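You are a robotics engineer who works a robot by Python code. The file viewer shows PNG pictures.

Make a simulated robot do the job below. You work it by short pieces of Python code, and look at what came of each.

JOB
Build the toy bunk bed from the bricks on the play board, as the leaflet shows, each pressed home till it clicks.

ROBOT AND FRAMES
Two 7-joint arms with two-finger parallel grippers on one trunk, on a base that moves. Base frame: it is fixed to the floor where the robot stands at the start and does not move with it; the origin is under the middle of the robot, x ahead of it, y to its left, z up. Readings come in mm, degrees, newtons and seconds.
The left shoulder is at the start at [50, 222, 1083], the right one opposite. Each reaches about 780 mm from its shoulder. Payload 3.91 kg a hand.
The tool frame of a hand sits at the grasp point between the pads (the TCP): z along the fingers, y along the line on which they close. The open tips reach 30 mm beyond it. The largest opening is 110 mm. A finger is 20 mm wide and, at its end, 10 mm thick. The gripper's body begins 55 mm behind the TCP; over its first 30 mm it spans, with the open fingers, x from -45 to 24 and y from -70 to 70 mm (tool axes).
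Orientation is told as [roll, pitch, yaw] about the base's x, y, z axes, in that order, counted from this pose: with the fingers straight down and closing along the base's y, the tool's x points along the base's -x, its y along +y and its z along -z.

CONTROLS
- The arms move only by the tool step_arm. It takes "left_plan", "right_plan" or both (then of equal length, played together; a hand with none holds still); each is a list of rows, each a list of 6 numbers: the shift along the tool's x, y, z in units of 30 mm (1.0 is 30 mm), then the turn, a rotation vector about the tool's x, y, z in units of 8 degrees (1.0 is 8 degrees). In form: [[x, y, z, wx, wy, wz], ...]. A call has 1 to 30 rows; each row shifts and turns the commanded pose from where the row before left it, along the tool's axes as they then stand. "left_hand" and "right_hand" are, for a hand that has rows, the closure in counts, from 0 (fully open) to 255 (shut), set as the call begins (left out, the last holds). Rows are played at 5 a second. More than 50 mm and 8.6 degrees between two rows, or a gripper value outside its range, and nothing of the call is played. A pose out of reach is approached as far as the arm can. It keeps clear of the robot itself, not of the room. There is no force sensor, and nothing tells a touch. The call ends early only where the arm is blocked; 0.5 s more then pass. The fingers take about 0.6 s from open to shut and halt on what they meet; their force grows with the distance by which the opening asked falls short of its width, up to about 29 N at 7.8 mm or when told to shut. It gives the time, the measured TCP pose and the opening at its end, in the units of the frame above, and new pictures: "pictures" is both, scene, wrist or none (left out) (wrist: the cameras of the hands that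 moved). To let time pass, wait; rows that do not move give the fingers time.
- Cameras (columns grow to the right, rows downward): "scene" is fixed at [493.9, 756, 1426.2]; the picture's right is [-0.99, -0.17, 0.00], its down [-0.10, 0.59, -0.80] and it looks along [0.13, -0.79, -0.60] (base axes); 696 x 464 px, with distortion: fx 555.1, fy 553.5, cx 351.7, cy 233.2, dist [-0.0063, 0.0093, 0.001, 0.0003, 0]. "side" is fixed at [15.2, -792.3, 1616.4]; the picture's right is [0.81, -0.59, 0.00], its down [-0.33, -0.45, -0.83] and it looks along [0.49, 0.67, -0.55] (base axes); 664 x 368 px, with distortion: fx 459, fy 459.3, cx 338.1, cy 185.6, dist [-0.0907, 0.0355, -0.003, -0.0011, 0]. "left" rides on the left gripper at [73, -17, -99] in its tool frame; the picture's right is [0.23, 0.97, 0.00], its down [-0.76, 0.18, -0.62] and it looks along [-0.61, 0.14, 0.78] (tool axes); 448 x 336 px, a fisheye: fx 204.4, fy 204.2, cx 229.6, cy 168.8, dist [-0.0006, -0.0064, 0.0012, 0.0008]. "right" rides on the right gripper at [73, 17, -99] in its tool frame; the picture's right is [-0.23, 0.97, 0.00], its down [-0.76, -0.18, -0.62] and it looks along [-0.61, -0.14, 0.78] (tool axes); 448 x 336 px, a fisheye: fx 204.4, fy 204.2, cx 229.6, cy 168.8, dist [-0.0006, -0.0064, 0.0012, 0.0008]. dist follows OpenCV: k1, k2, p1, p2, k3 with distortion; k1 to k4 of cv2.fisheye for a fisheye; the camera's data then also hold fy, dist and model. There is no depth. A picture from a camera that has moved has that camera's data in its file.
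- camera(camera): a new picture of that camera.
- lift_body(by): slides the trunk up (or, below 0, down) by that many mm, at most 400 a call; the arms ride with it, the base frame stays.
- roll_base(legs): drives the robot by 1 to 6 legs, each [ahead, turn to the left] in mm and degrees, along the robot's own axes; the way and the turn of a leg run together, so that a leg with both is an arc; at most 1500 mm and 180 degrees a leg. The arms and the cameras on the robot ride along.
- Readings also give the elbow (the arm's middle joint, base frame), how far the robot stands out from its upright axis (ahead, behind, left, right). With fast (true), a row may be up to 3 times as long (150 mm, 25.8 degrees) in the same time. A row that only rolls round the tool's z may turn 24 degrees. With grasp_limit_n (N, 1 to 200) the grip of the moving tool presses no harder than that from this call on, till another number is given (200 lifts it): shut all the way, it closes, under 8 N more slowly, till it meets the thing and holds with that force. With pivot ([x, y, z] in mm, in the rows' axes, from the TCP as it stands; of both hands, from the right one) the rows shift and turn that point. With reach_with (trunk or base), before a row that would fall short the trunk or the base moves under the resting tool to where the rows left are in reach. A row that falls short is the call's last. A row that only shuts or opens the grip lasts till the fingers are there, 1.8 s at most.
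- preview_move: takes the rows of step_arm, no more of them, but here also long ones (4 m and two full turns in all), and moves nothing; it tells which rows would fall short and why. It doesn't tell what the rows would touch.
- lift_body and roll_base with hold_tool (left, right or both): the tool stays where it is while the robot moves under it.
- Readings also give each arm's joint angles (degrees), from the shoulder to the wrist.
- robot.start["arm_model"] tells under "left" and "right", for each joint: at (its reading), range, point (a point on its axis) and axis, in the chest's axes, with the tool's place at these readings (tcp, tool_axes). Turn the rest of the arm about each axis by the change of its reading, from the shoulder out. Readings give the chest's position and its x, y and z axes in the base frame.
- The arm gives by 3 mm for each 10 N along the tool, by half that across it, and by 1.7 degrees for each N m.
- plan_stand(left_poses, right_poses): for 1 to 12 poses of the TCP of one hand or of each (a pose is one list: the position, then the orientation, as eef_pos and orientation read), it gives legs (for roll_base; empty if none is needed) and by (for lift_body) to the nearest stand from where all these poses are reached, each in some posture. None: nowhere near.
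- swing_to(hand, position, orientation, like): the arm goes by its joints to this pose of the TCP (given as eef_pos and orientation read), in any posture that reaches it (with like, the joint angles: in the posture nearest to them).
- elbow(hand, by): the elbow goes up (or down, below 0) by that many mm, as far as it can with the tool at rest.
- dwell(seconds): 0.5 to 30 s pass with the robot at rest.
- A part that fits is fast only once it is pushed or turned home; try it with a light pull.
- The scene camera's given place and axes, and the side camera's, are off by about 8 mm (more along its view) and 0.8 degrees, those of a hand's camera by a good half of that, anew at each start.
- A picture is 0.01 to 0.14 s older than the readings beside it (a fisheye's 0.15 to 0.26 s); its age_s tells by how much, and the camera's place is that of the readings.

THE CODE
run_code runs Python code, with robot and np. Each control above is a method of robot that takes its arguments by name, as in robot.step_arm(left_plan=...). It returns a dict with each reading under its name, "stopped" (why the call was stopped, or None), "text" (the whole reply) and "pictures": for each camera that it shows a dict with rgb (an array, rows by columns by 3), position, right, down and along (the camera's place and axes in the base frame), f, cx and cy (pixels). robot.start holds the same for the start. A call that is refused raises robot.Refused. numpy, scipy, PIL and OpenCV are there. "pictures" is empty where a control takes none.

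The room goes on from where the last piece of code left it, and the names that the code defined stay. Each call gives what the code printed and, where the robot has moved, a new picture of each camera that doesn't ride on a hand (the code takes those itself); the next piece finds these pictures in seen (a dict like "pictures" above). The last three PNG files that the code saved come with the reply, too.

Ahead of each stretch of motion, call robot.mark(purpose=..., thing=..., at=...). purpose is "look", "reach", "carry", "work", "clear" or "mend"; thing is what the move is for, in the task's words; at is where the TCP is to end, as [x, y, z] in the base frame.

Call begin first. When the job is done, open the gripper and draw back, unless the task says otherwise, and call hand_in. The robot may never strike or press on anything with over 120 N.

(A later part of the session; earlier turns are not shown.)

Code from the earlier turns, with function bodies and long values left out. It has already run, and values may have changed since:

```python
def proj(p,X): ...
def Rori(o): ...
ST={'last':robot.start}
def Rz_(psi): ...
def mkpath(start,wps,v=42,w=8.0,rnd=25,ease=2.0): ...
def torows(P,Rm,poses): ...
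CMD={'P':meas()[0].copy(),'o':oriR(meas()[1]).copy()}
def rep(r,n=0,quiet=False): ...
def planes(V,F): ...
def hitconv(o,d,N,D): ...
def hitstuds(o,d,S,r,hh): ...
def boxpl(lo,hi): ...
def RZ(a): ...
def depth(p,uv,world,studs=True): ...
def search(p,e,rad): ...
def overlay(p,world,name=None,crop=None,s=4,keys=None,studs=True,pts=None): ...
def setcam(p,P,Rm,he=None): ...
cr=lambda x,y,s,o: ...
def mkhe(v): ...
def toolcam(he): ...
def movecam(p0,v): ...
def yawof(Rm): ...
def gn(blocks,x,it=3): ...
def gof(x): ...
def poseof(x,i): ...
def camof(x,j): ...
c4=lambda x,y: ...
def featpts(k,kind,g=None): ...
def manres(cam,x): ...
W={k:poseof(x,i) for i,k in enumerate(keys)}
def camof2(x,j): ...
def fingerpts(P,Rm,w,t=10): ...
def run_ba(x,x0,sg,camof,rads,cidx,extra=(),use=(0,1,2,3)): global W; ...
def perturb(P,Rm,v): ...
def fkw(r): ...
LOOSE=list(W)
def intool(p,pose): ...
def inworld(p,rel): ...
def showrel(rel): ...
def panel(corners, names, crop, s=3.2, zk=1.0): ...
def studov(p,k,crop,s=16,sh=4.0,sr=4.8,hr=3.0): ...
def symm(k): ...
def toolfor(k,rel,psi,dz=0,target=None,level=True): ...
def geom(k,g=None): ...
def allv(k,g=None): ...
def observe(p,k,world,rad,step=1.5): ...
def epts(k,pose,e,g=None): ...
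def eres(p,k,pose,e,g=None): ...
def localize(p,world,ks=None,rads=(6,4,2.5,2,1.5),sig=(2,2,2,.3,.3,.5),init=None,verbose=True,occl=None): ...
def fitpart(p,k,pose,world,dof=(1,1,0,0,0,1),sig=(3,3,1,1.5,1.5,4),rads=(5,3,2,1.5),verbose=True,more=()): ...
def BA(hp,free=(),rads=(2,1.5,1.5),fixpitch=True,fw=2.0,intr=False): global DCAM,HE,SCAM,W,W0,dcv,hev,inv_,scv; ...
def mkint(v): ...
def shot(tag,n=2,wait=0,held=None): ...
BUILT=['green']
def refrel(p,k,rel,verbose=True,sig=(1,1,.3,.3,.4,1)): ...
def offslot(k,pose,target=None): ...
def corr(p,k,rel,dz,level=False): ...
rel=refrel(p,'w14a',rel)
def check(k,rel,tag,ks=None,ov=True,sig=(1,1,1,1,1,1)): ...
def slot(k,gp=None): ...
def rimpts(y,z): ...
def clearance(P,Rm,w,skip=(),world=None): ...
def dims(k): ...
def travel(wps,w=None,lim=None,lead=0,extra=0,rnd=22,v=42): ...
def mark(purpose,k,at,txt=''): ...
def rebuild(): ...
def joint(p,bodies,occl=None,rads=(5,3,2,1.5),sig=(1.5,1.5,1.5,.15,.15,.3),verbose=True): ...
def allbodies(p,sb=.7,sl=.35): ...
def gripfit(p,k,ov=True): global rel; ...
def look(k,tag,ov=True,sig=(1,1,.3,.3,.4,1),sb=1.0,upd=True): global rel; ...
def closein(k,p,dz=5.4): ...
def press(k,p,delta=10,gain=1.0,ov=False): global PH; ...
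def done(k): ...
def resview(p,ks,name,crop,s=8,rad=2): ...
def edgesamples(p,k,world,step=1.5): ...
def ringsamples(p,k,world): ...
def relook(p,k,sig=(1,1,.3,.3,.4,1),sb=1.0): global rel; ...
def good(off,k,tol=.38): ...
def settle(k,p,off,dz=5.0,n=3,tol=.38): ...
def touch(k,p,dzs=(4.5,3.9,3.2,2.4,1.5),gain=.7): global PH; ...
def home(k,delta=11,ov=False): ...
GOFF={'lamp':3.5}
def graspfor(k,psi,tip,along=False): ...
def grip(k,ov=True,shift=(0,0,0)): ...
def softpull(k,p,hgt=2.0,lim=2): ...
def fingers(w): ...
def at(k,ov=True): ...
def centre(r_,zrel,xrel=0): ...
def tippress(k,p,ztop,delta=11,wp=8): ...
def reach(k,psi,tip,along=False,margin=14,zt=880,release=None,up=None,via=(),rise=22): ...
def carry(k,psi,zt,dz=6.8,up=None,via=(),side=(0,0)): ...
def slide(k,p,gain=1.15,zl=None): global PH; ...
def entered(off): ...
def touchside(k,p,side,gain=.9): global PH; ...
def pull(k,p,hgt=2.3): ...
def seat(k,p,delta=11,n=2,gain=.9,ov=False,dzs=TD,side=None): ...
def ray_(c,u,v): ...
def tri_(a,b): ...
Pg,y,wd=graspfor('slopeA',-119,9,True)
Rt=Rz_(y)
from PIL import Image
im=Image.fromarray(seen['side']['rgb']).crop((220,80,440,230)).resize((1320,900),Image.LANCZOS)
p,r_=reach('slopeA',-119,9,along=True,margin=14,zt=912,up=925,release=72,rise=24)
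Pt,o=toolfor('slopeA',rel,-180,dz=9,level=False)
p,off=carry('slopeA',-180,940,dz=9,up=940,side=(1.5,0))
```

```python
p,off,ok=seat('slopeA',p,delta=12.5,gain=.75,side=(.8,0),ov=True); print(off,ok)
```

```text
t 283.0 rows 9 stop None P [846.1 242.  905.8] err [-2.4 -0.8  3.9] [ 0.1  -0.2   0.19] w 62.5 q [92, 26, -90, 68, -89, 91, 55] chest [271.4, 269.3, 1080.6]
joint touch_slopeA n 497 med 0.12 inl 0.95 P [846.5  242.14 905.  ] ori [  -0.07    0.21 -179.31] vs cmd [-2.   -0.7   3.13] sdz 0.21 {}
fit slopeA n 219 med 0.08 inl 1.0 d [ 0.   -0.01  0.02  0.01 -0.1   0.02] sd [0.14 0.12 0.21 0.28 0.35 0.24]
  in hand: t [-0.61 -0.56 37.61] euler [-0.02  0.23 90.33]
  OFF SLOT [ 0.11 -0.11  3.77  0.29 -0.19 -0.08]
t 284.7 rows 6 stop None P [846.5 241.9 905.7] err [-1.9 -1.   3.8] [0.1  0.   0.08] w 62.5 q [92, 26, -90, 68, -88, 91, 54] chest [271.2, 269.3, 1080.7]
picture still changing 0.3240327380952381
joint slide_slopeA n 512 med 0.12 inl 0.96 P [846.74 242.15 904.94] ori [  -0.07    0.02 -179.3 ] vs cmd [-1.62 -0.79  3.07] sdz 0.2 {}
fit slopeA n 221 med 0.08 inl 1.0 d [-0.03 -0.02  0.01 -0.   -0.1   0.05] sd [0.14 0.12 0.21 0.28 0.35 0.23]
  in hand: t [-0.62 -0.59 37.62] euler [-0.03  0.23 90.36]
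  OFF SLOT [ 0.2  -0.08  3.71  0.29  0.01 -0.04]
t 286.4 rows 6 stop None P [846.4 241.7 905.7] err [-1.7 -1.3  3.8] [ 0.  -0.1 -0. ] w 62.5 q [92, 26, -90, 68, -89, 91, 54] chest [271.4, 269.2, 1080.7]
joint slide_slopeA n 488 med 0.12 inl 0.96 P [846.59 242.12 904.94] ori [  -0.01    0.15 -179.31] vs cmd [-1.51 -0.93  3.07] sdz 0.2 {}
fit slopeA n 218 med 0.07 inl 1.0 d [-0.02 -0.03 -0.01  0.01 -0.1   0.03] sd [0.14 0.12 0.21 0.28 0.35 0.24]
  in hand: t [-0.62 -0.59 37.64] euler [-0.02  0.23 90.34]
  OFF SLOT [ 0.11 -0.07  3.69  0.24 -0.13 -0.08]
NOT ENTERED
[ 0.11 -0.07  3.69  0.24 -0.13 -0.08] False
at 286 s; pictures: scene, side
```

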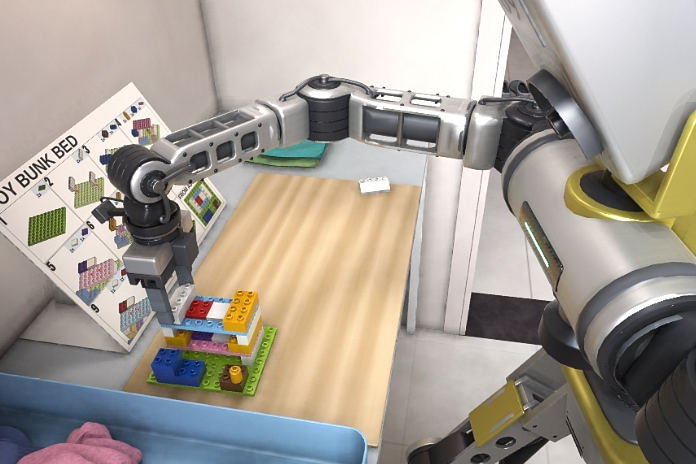

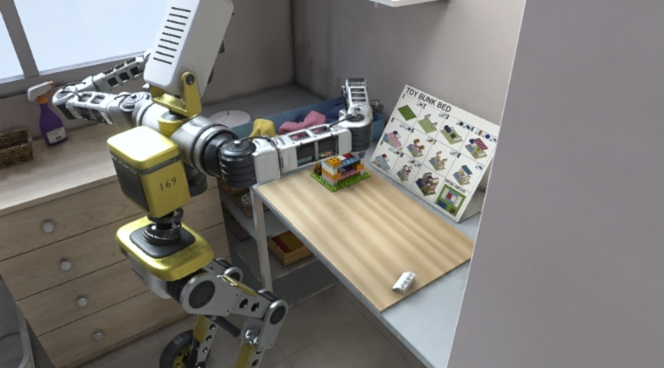

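```python
p,off=home('slopeA',12.5,ov=True); print(off)
```

```text
t 287.9 rows 5 stop None P [847.3 241.9 902.2] err [-0.8 -1.1 14.3] [ 0.  -0.4 -0.1] w 62.5 q [91, 26, -90, 68, -89, 90, 54] chest [270.3, 268.6, 1080.8]
joint press_slopeA n 531 med 0.13 inl 0.97 P [846.56 242.2  901.48] ori [  -0.01    0.33 -179.39] vs cmd [-1.54 -0.84 13.6 ] sdz 0.2 {}
fit slopeA n 214 med 0.09 inl 1.0 d [ 0.   -0.09  0.02 -0.07 -0.27  0.08] sd [0.14 0.16 0.3  0.55 0.51 0.3 ]
  in hand: t [-0.7  -0.54 37.61] euler [-0.1   0.06 90.38]
  OFF SLOT [ 0.16 -0.02  0.25  0.07 -0.23 -0.03]
[ 0.16 -0.02  0.25  0.07 -0.23 -0.03]
at 288 s; pictures: scene, side, a.png
```

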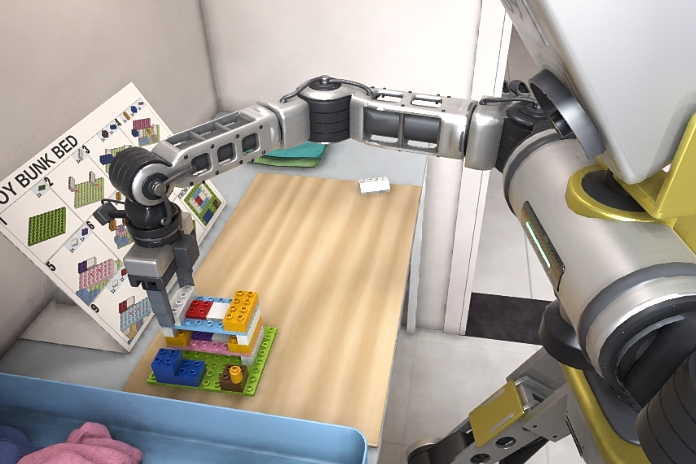

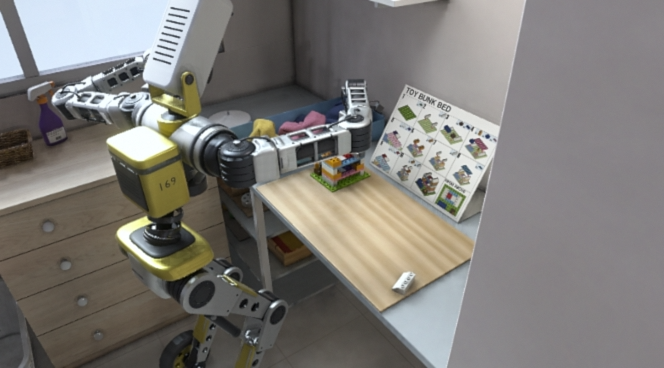

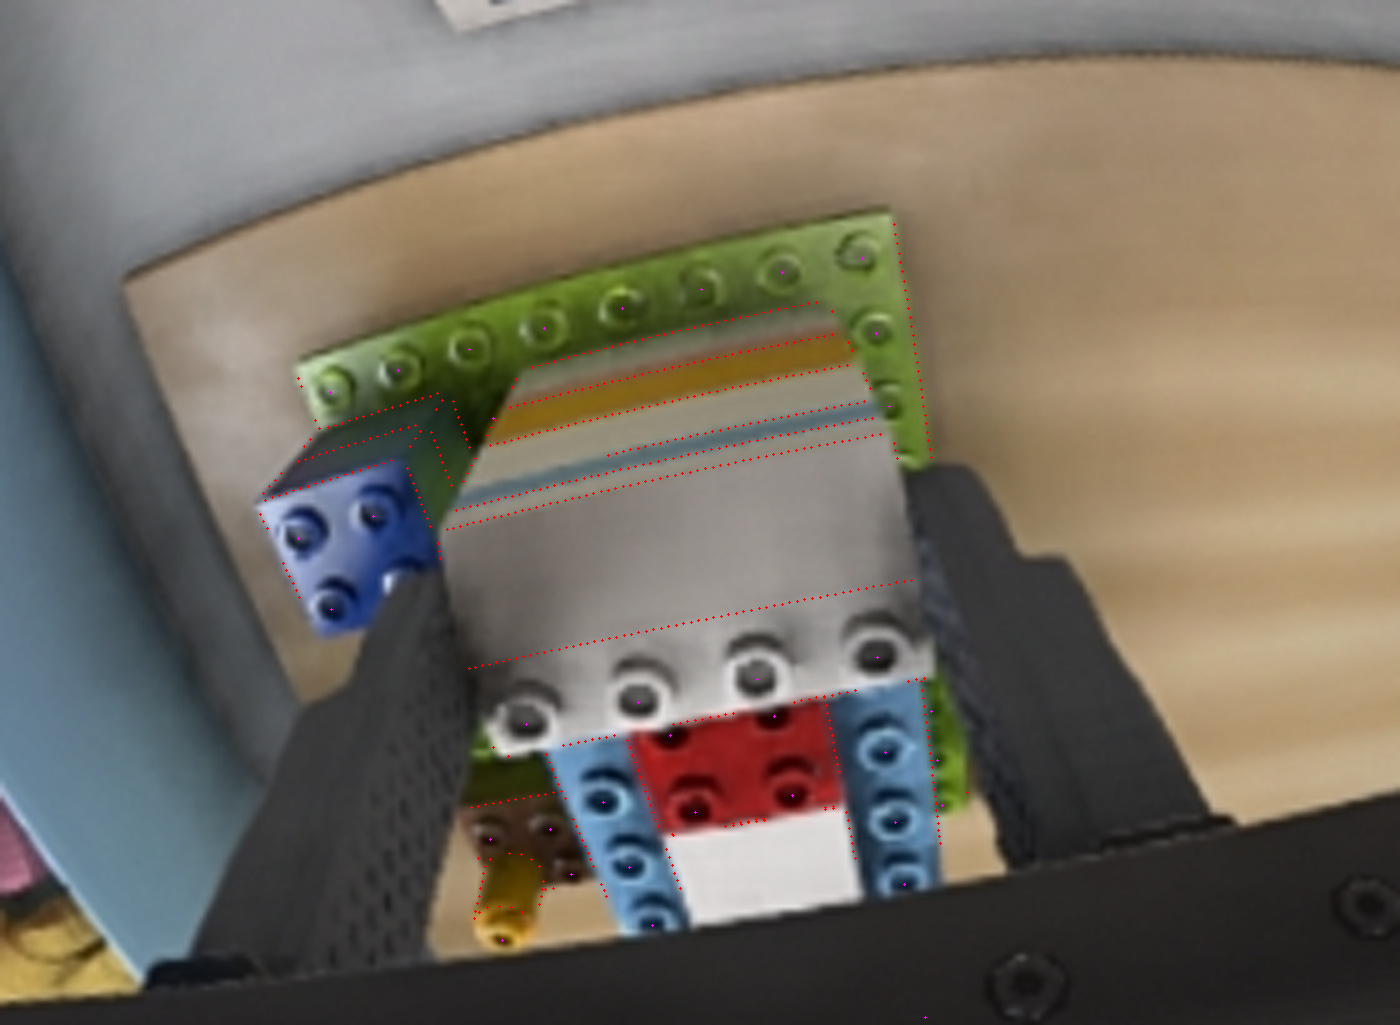

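```python
print(pull('slopeA',p)); print(BUILT[-3:], CMD)
Pg,y,wd=graspfor('slopeB',-249,9,True); print(Pg,y)
wps=[(np.r_[CMD['P'][:2],928],np.array([0,0,CMD['o'][2]])),(np.array([800,130,928.]),np.array([0,0,-195.])),(np.r_[Pg[:2],872],np.array([0,0,y])),(Pg,np.array([0,0,y]))]
poses=mkpath((CMD['P'],CMD['o']),wps,v=42,rnd=22); print(len(poses))
print(robot.preview_move(right_plan=torows(CMD['P'],Rori(CMD['o']),poses))['text'])
print([j['range'] for j in robot.start['arm_model']['right']['joints']] if 'joints' in robot.start['arm_model']['right'] else robot.start['arm_model']['right'])
```

```text
t 289.2 rows 4 stop None P [846.7 240.3 902.5] err [-1.4 -2.7 -0.7] [-0.1 -0.1 -0.1] w 62.5 q [92, 26, -90, 68, -89, 91, 55] chest [271.3, 268.6, 1080.1]
loc pull_slopeA n 530 med 0.13 inl 0.97 P [846.65 242.24 901.5 ] ori [   0.03    0.25 -179.37] vs cmd [-1.45 -0.8  -1.68] sd [0.17 0.19 0.2 ]
fit slopeA n 221 med 0.09 inl 1.0 d [ 0.02 -0.06  0.07 -0.02 -0.4   0.15] sd [0.14 0.16 0.31 0.65 0.59 0.33]
  hand rose by (reading) 0.9 ; part against the build [ 0.22 -0.04  0.32 -0.11 -0.2   0.07] slip [-0.07  0.08 -0.07]
True
['tileB', 'or3', 'slopeA'] {'P': array([848.09706787, 243.04717328, 900.47688865]), 'o': array([   0.        ,    0.        , -179.29685908])}
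[ 624.51586898 -241.21401089  825.53209957] -248.98222644376634
17
every row is in reach
{'at': [117.82, 34.61, -83.66, 99.46, -62.74, 106.96, -109.55], 'range': [[-66.0, 170.0], [-23.0, 147.0], [-147.0, 147.0], [2.0, 144.0], [-164.0, 164.0], [-115.0, 115.0], [-172.0, 172.0]], 'point': [[50.0, -157.8, 0.0], [50.0, -222.2, 0.0], [115.0, -272.9, 34.3], [275.6, -374.9, 121.5], [321.1, -300.5, 157.3], [384.2, -124.2, 214.7], [384.2, -124.1, 159.7]], 'axis': [[0.0, -1.0, 0.0], [0.4667, 0.0, -0.8844], [0.7279, -0.568, 0.3841], [-0.5193, -0.0909, 0.8497], [0.322, 0.9002, 0.2931], [-0.9415, 0.337, -0.0004], [0.0009, 0.0013, -1.0]], 'slides': [False, False, False, False, False, False, False], 'tcp': [384.3, -123.9, 24.7], 'tool_axes': [[-1.0, 0.0024, -0.0009], [0.0024, 1.0, 0.0013], [0.0009, 0.0013, -1.0]]}
at 290 s; pictures: scene, side
```

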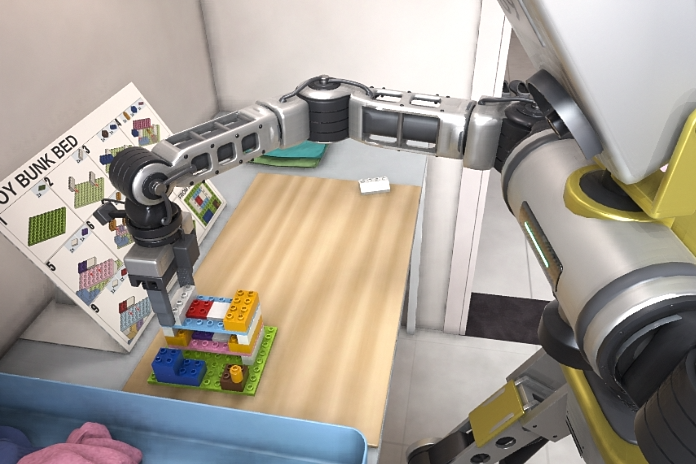

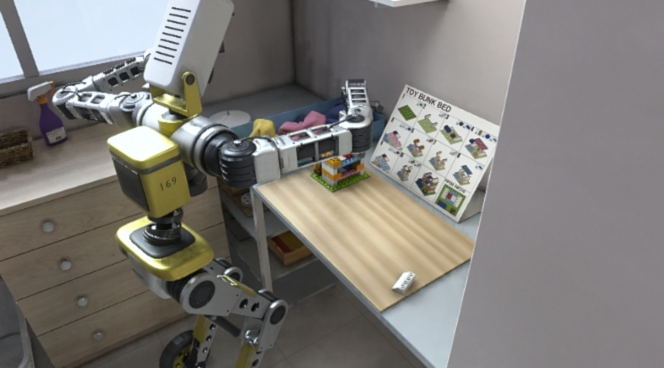

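```python
q=shot('pre_slopeB'); print(q.keys())
overlay(q['scene'],W,'s.png',(340,160,410,210),s=14,keys=['slopeB'])
```

```text
picture still changing 0.4355734481292517
dict_keys(['position', 'right', 'down', 'along', 'f', 'cx', 'cy', 'fy', 'dist', 'model', 'age_s', 'rgb', 'chg', 'tag', 'P', 'R', 'width', 'q', 'pos_rep', 'R_rep', 'cmd', 'Pm', 'tool', 'world', 'loose', 'scene'])
at 290 s; pictures: s.png
```

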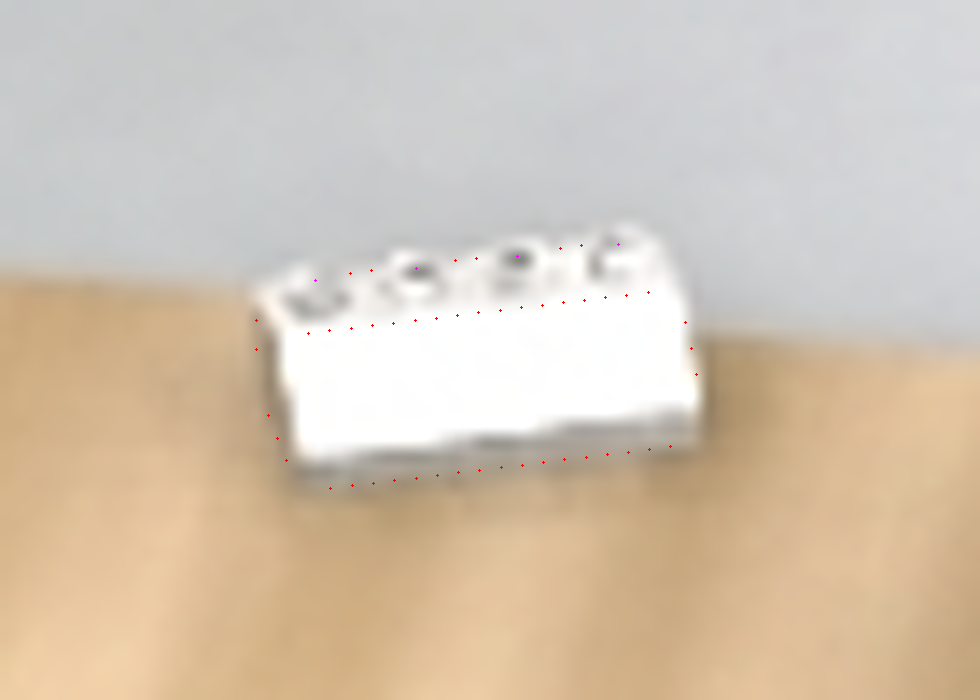

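```python
p,r_=reach('slopeB',-249,9,along=True,margin=16,zt=872,up=924,release=72,rise=25,via=[(np.array([805,135,925.]),-192)])
print(r_[0]); overlay(p,W,'a.png',(110,40,350,220),s=5)
```

```text
grasp [ 624.5 -241.2  825.5] -249.0 []
t 291.1 rows 3 stop None P [846.  240.5 928.2] err [-2.1 -2.5  2.7] [-0.   0.2 -0.2] w 72.5 q [94, 25, -90, 67, -88, 94, 54] chest [271.1, 268.6, 1080.1]
t 294.8 rows 16 stop None P [ 623.4 -239.1  825. ] err [-2.9  1.4  0.8] [-0.22  0.02  0.08] w 79.6 q [88, 112, -102, 102, -92, 77, 72] chest [272.2, 267.8, 1081.6]
joint at_slopeB n 231 med 0.15 inl 0.98 P [ 624.33 -241.63  824.62] ori [  0.11   0.12 111.09] vs cmd [-1.99 -1.12  0.38] sdz 0.28 {'slopeB': [-0.4, 0.8, 0.1]}
  in hand: t [-1.28 -0.28 38.08] euler [  0.12  -0.11 -89.99]
[-1.28058855 -0.27892589 38.08080752]
at 295 s; pictures: scene, side, a.png
```

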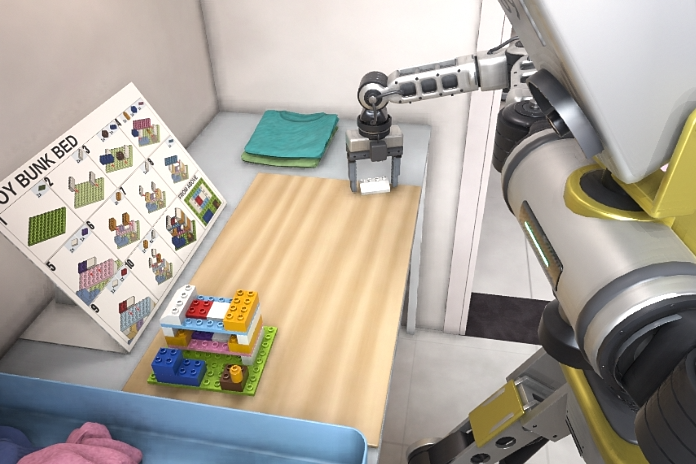

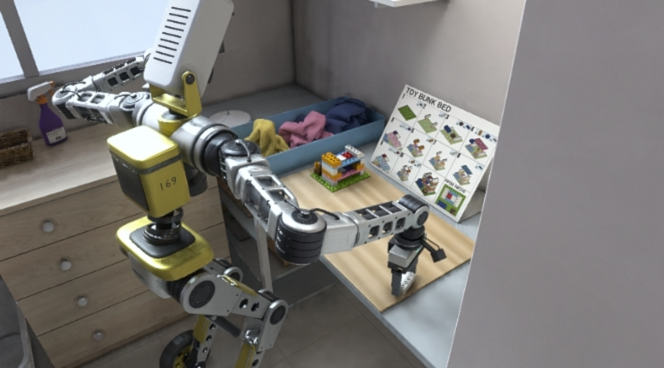

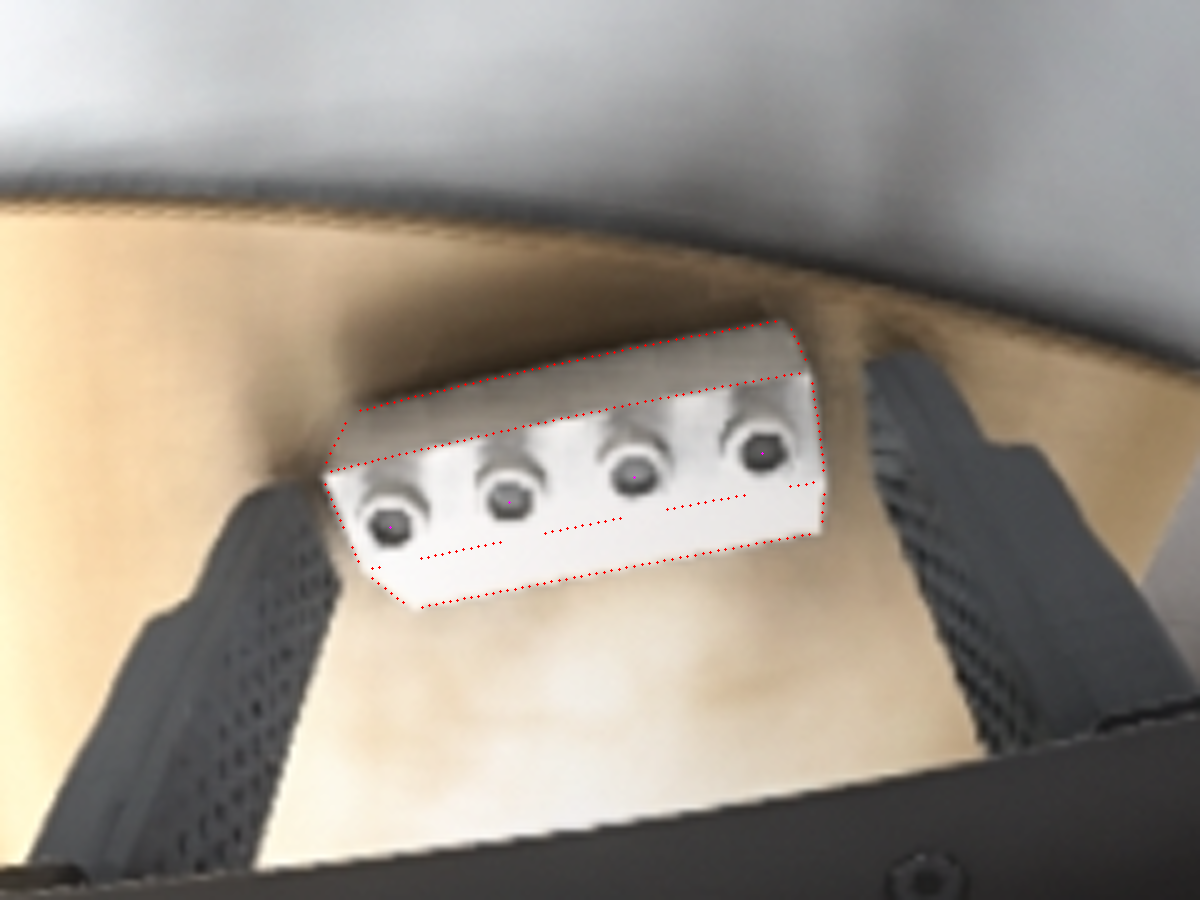

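```python
p=grip('slopeB'); print(rel[0])
assert abs(rel[0][0])<2.5 and abs(rel[0][1]+.5)<1.2 and 37<rel[0][2]<41 and 61<ST['last']['right_width']<65
Pt,o=toolfor('slopeB',rel,-180,dz=6.5,level=False); print(Pt,o); assert abs(o[2]+180)<3
p,off=carry('slopeB',-180,946,dz=6.3,up=872,via=[(np.array([728,125,946.]),-190)],side=(.6,-.5)); print(off)
```

```text
t 295.8 rows 1 stop None P [ 624.  -240.   825.3] err [-2.3  0.5  1.1] [-0.13  0.06  0.08] w 62.5 q [88, 112, -101, 102, -92, 77, 72] chest [272.2, 267.8, 1081.6]
joint grip_slopeB n 202 med 0.17 inl 0.99 P [ 623.34 -240.81  824.46] ori [  0.1    0.05 111.1 ] vs cmd [-2.98 -0.3   0.22] sdz 0.4 {'slopeB': [-0.2, 0.4, -0.1]}
  in hand: t [-0.53 -0.49 37.92] euler [  0.05  -0.1  -90.11]
[-0.53130547 -0.48605005 37.92238956]
[750.47194399 240.57286975 927.23448913] [   0.            0.         -178.87116871]
place [752.  241.1 925.8] [   0.     0.  -178.9] finger room when home [(3.8, 'or3'), (21.8, 'lblue'), (25.5, 'tileB')]
t 299.7 rows 16 stop None P [751.7 240.2 927.2] err [-0.9 -0.4  1.4] [-0.1  -0.1  -0.13] w 62.5 q [93, 35, -88, 96, -87, 93, 73] chest [272.6, 268.8, 1084.1]
joint hover_slopeB n 689 med 0.15 inl 0.94 P [751.61 239.81 926.16] ori [   0.14    0.07 -179.  ] vs cmd [-0.97 -0.76  0.33] sdz 0.18 {}
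fit slopeB n 313 med 0.13 inl 0.96 d [ 0.11  0.07 -0.12 -0.16 -0.02  0.11] sd [0.14 0.12 0.22 0.2  0.34 0.22]
  in hand: t [-0.58 -0.6  38.04] euler [ -0.11  -0.13 -90.  ]
  OFF SLOT [ 1.2  -0.86  5.31 -0.01 -0.18  0.09]
[ 1.2  -0.86  5.31 -0.01 -0.18  0.09]
at 300 s; pictures: scene, side, g.png, a.png
```

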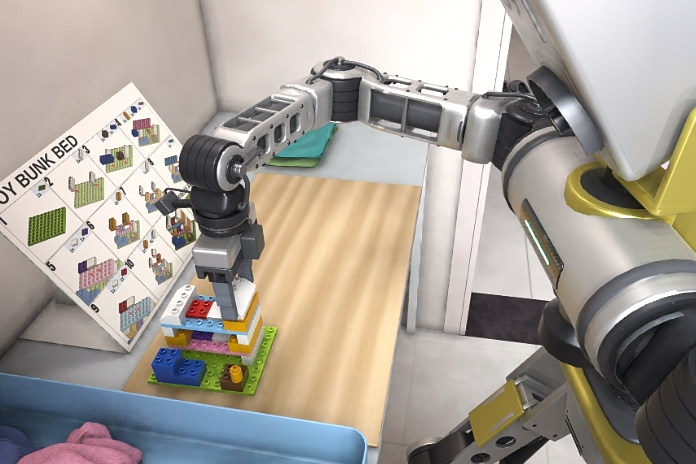

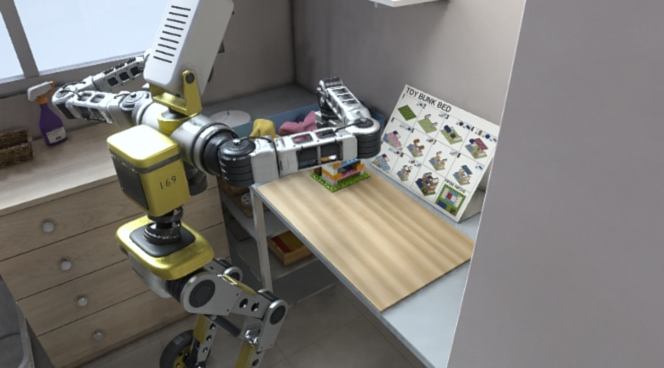

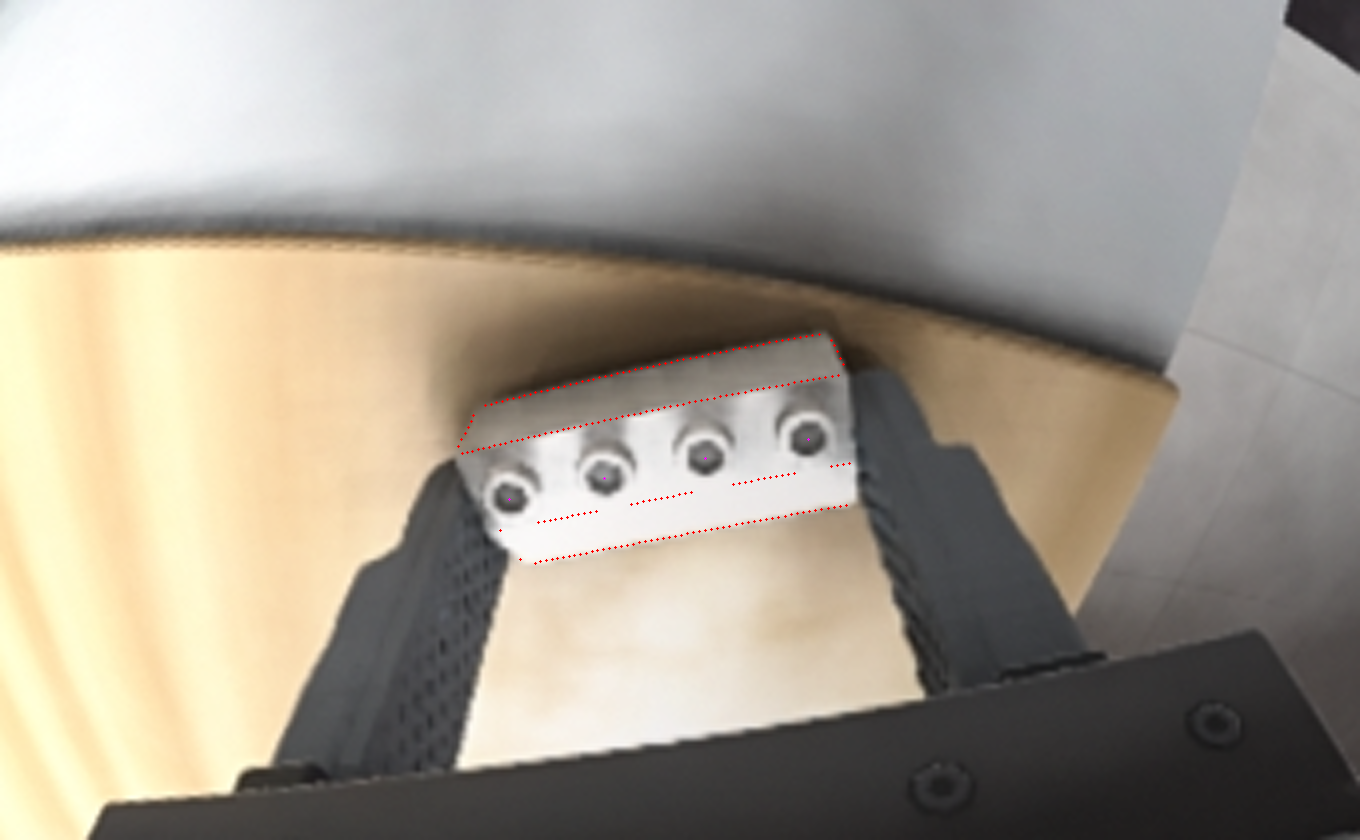

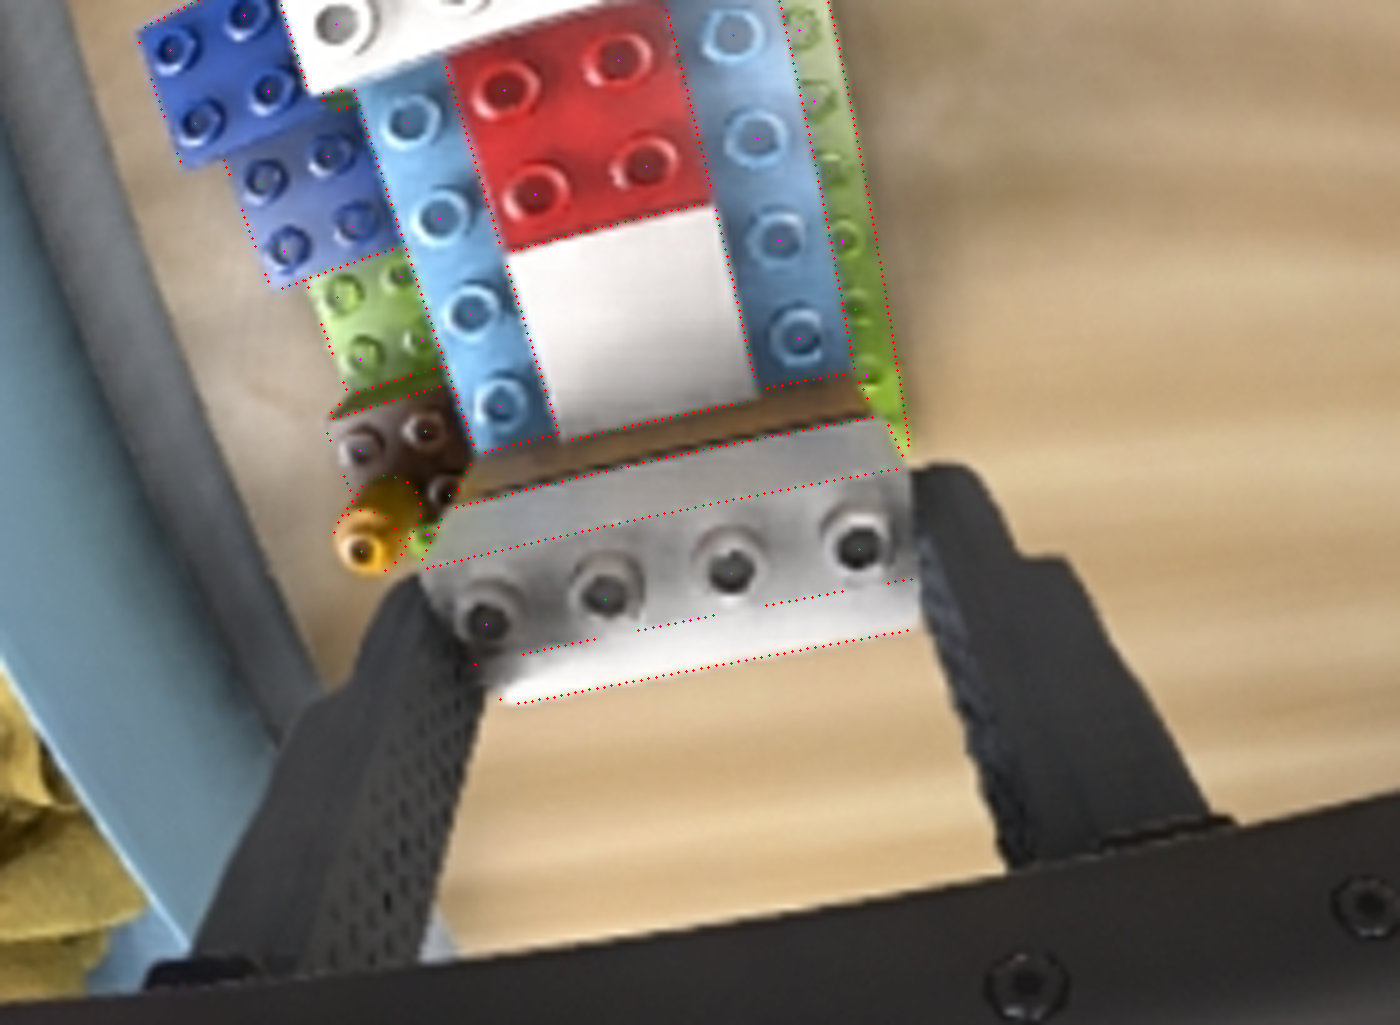

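```python
p,off=touch('slopeB',p,dzs=(5.2,4.7,4.2,3.4,2.4,1.5),gain=.8); print(off)
cen=lambda o: o[2]<3.75 and abs(o[0])<.4 and abs(o[1])<.4
if not cen(off): p,off=slide('slopeB',p); print(off)
if cen(off): p,off=home('slopeB',12.5,ov=True); print('HOME',off)
```

```text
t 301.4 rows 6 stop None P [751.1 241.8 924. ] err [-0.5  0.6  2. ] [-0.1  -0.2  -0.04] w 62.5 q [93, 35, -88, 96, -87, 93, 74] chest [272.5, 268.8, 1084.1]
picture still changing 0.16072092899659865
joint touch_slopeB n 757 med 0.13 inl 0.94 P [750.5  240.87 924.58] ori [   0.18    0.15 -179.01] vs cmd [-1.1  -0.38  2.55] sdz 0.18 {}
fit slopeB n 309 med 0.14 inl 0.95 d [ 0.03 -0.08  0.07 -0.09 -0.02  0.02] sd [0.14 0.12 0.22 0.2  0.33 0.22]
  in hand: t [-0.48 -0.63 37.97] euler [ -0.2   -0.14 -89.97]
  OFF SLOT [ 0.17 -0.08  3.79 -0.04 -0.35  0.17]
[ 0.17 -0.08  3.79 -0.04 -0.35  0.17]
t 303.1 rows 6 stop None P [749.1 240.8 925.4] err [-2.4 -0.6  3.4] [-0.2  -0.2   0.01] w 62.5 q [93, 35, -88, 96, -87, 93, 74] chest [272.5, 268.7, 1084.1]
joint slide_slopeB n 774 med 0.13 inl 0.93 P [750.15 241.05 924.54] ori [   0.25    0.16 -179.1 ] vs cmd [-1.37 -0.32  2.51] sdz 0.18 {}
fit slopeB n 311 med 0.14 inl 0.94 d [ 0.02 -0.07  0.05 -0.07 -0.02  0.03] sd [0.14 0.12 0.22 0.2  0.34 0.22]
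  in hand: t [-0.5  -0.62 38.  ] euler [ -0.18  -0.14 -89.97]
  OFF SLOT [ 0.14 -0.07  3.72 -0.11 -0.34  0.2 ]
[ 0.14 -0.07  3.72 -0.11 -0.34  0.2 ]
t 304.6 rows 5 stop None P [750.2 240.8 920.2] err [-1.3 -0.6 12.2] [-0.09 -0.4   0.01] w 62.5 q [92, 35, -88, 96, -88, 93, 74] chest [270.5, 268.5, 1083.3]
joint press_slopeB n 748 med 0.15 inl 0.92 P [749.97 241.06 920.93] ori [   0.17    0.41 -179.1 ] vs cmd [-1.54 -0.3  12.91] sdz 0.18 {}
fit slopeB n 308 med 0.14 inl 0.94 d [-0.06 -0.18  0.29 -0.04  0.08  0.13] sd [0.15 0.16 0.31 0.26 0.46 0.26]
  in hand: t [-0.4  -0.53 37.75] euler [ -0.15  -0.05 -89.87]
  OFF SLOT [ 0.34 -0.12  0.36 -0.13 -0.56  0.31]
HOME [ 0.34 -0.12  0.36 -0.13 -0.56  0.31]
at 305 s; pictures: scene, side, a.png
```

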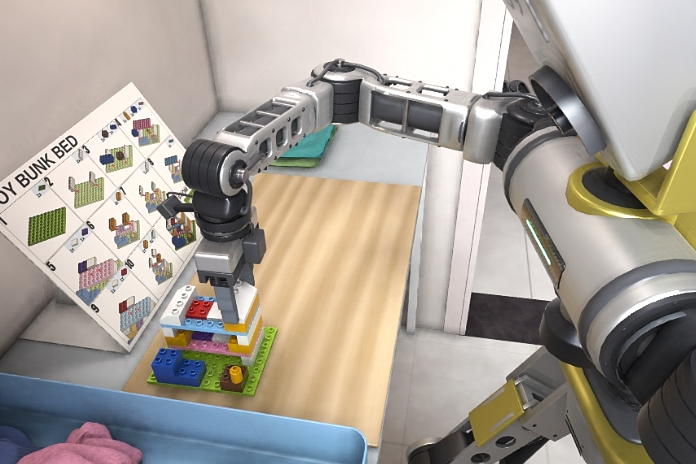

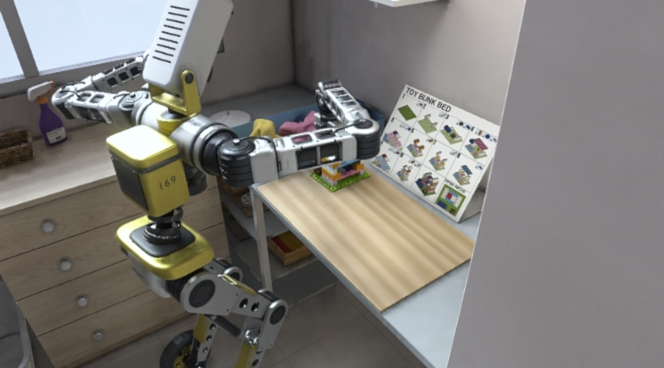

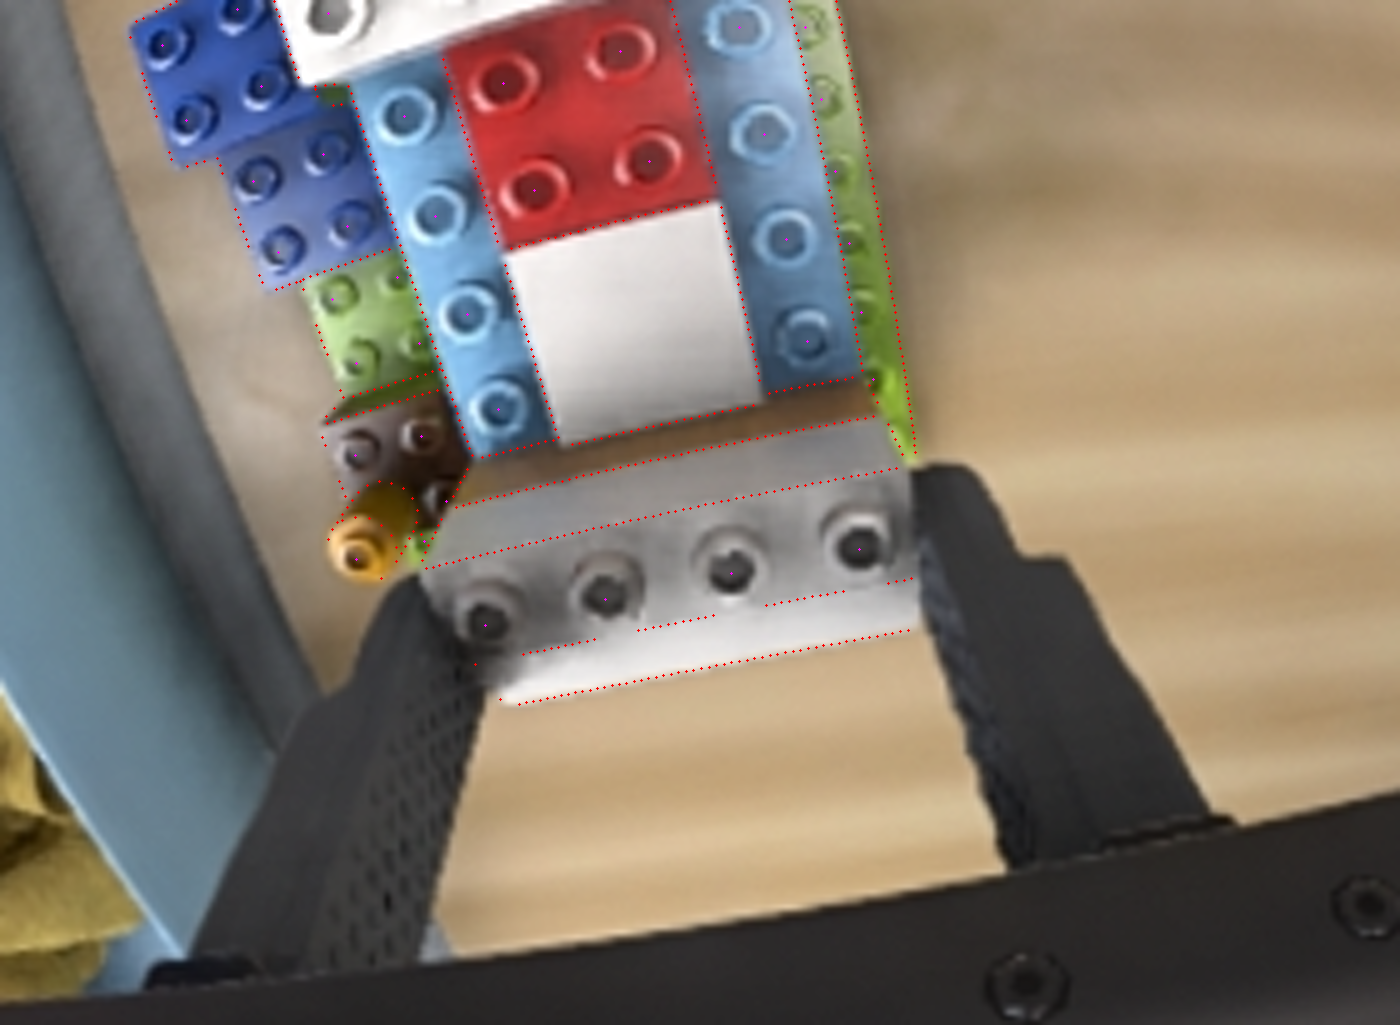

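```python
p0=p; print(pull('slopeB',p,hgt=2.8)); print(BUILT, LOOSE, CMD)
```

```text
t 305.9 rows 4 stop None P [749.2 241.6 922.3] err [-2.3  0.2 -0.8] [-0.3   0.2   0.11] w 62.5 q [93, 35, -88, 96, -87, 93, 74] chest [272.4, 269.1, 1083.3]
loc pull_slopeB n 700 med 0.14 inl 0.93 P [749.98 241.05 920.98] ori [   0.18    0.34 -179.1 ] vs cmd [-1.53 -0.31 -2.15] sd [0.16 0.11 0.19]
fit slopeB n 315 med 0.14 inl 0.95 d [-0.01 -0.16  0.3  -0.11  0.08  0.08] sd [0.15 0.17 0.32 0.26 0.52 0.29]
  hand rose by (reading) 1.9 ; part against the build [ 0.31 -0.08  0.42 -0.14 -0.56  0.26] slip [ 0.18  0.02 -0.3 ]
True
['green', 'w14a', 'w14b', 'blue24', 'brown', 'lamp', 'blue22', 'pink', 'purple', 'tileA', 'or1', 'or2', 'w14c', 'w14d', 'lblue', 'red', 'tileB', 'or3', 'slopeA', 'slopeB'] ['green'] {'P': array([751.51584688, 241.36602809, 919.93176807]), 'o': array([   0.        ,    0.        , -179.10571725])}
at 307 s; pictures: scene, side
```

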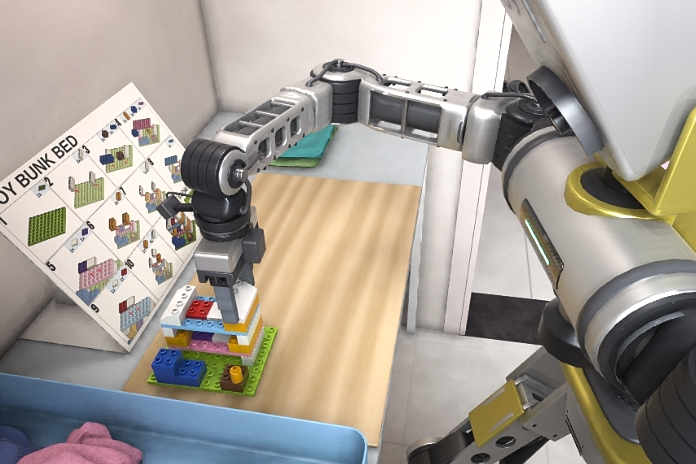

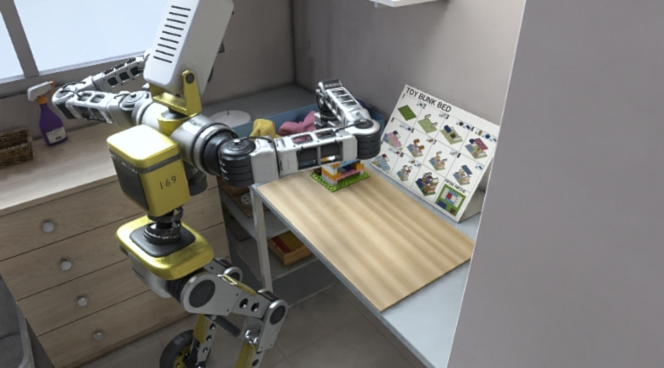

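```python
c=CMD['P'].copy()
robot.mark(purpose='clear',thing='the finished toy bunk bed',at=[700.0,30.0,975.0])
travel([(c+[0,0,28],CMD['o'])],w=74,lim=200,lead=1)
travel([(np.r_[c[:2],975],CMD['o'][2]),(np.array([700,30,975.]),-180)],w=110,extra=2)
q=shot('final'); b=allbodies(q); joint(q,b)
uv=proj(q,np.array([W['pink'][0]]))[0]; print(uv)
cr=(uv[0]-70,uv[1]-70,uv[0]+70,uv[1]+70)
Image.fromarray(q['rgb']).crop([int(a) for a in cr]).resize((1120,1120),Image.LANCZOS).save('a.png')
Image.fromarray(q['scene']['rgb']).crop((125,265,300,410)).resize((1225,1015),Image.LANCZOS).save('s.png')
overlay(q['scene'],W,'g.png',(125,265,300,410),s=7)
```

```text
t 308.0 rows 3 stop None P [749.8 240.1 948.2] err [-1.7 -1.3  0.3] [-0.1   0.1   0.11] w 74.5 q [95, 35, -87, 96, -85, 96, 73] chest [272.2, 269.1, 1083.3]
t 310.1 rows 8 stop None P [697.4  29.4 977.2] err [-2.6 -0.6  2.2] [ 0.1 -0.2  0. ] w 110.2 q [98, 76, -82, 118, -81, 103, 56] chest [272.4, 268.3, 1082.4]
joint final n 418 med 0.22 inl 0.93 P [697.38  28.6  977.12] ori [  0.04   0.22 179.94] vs cmd [-2.62 -1.4   2.12] sdz 0.64 {}
[73.97848347 71.15088002]
at 310 s; pictures: scene, side, a.png, s.png, g.png
```

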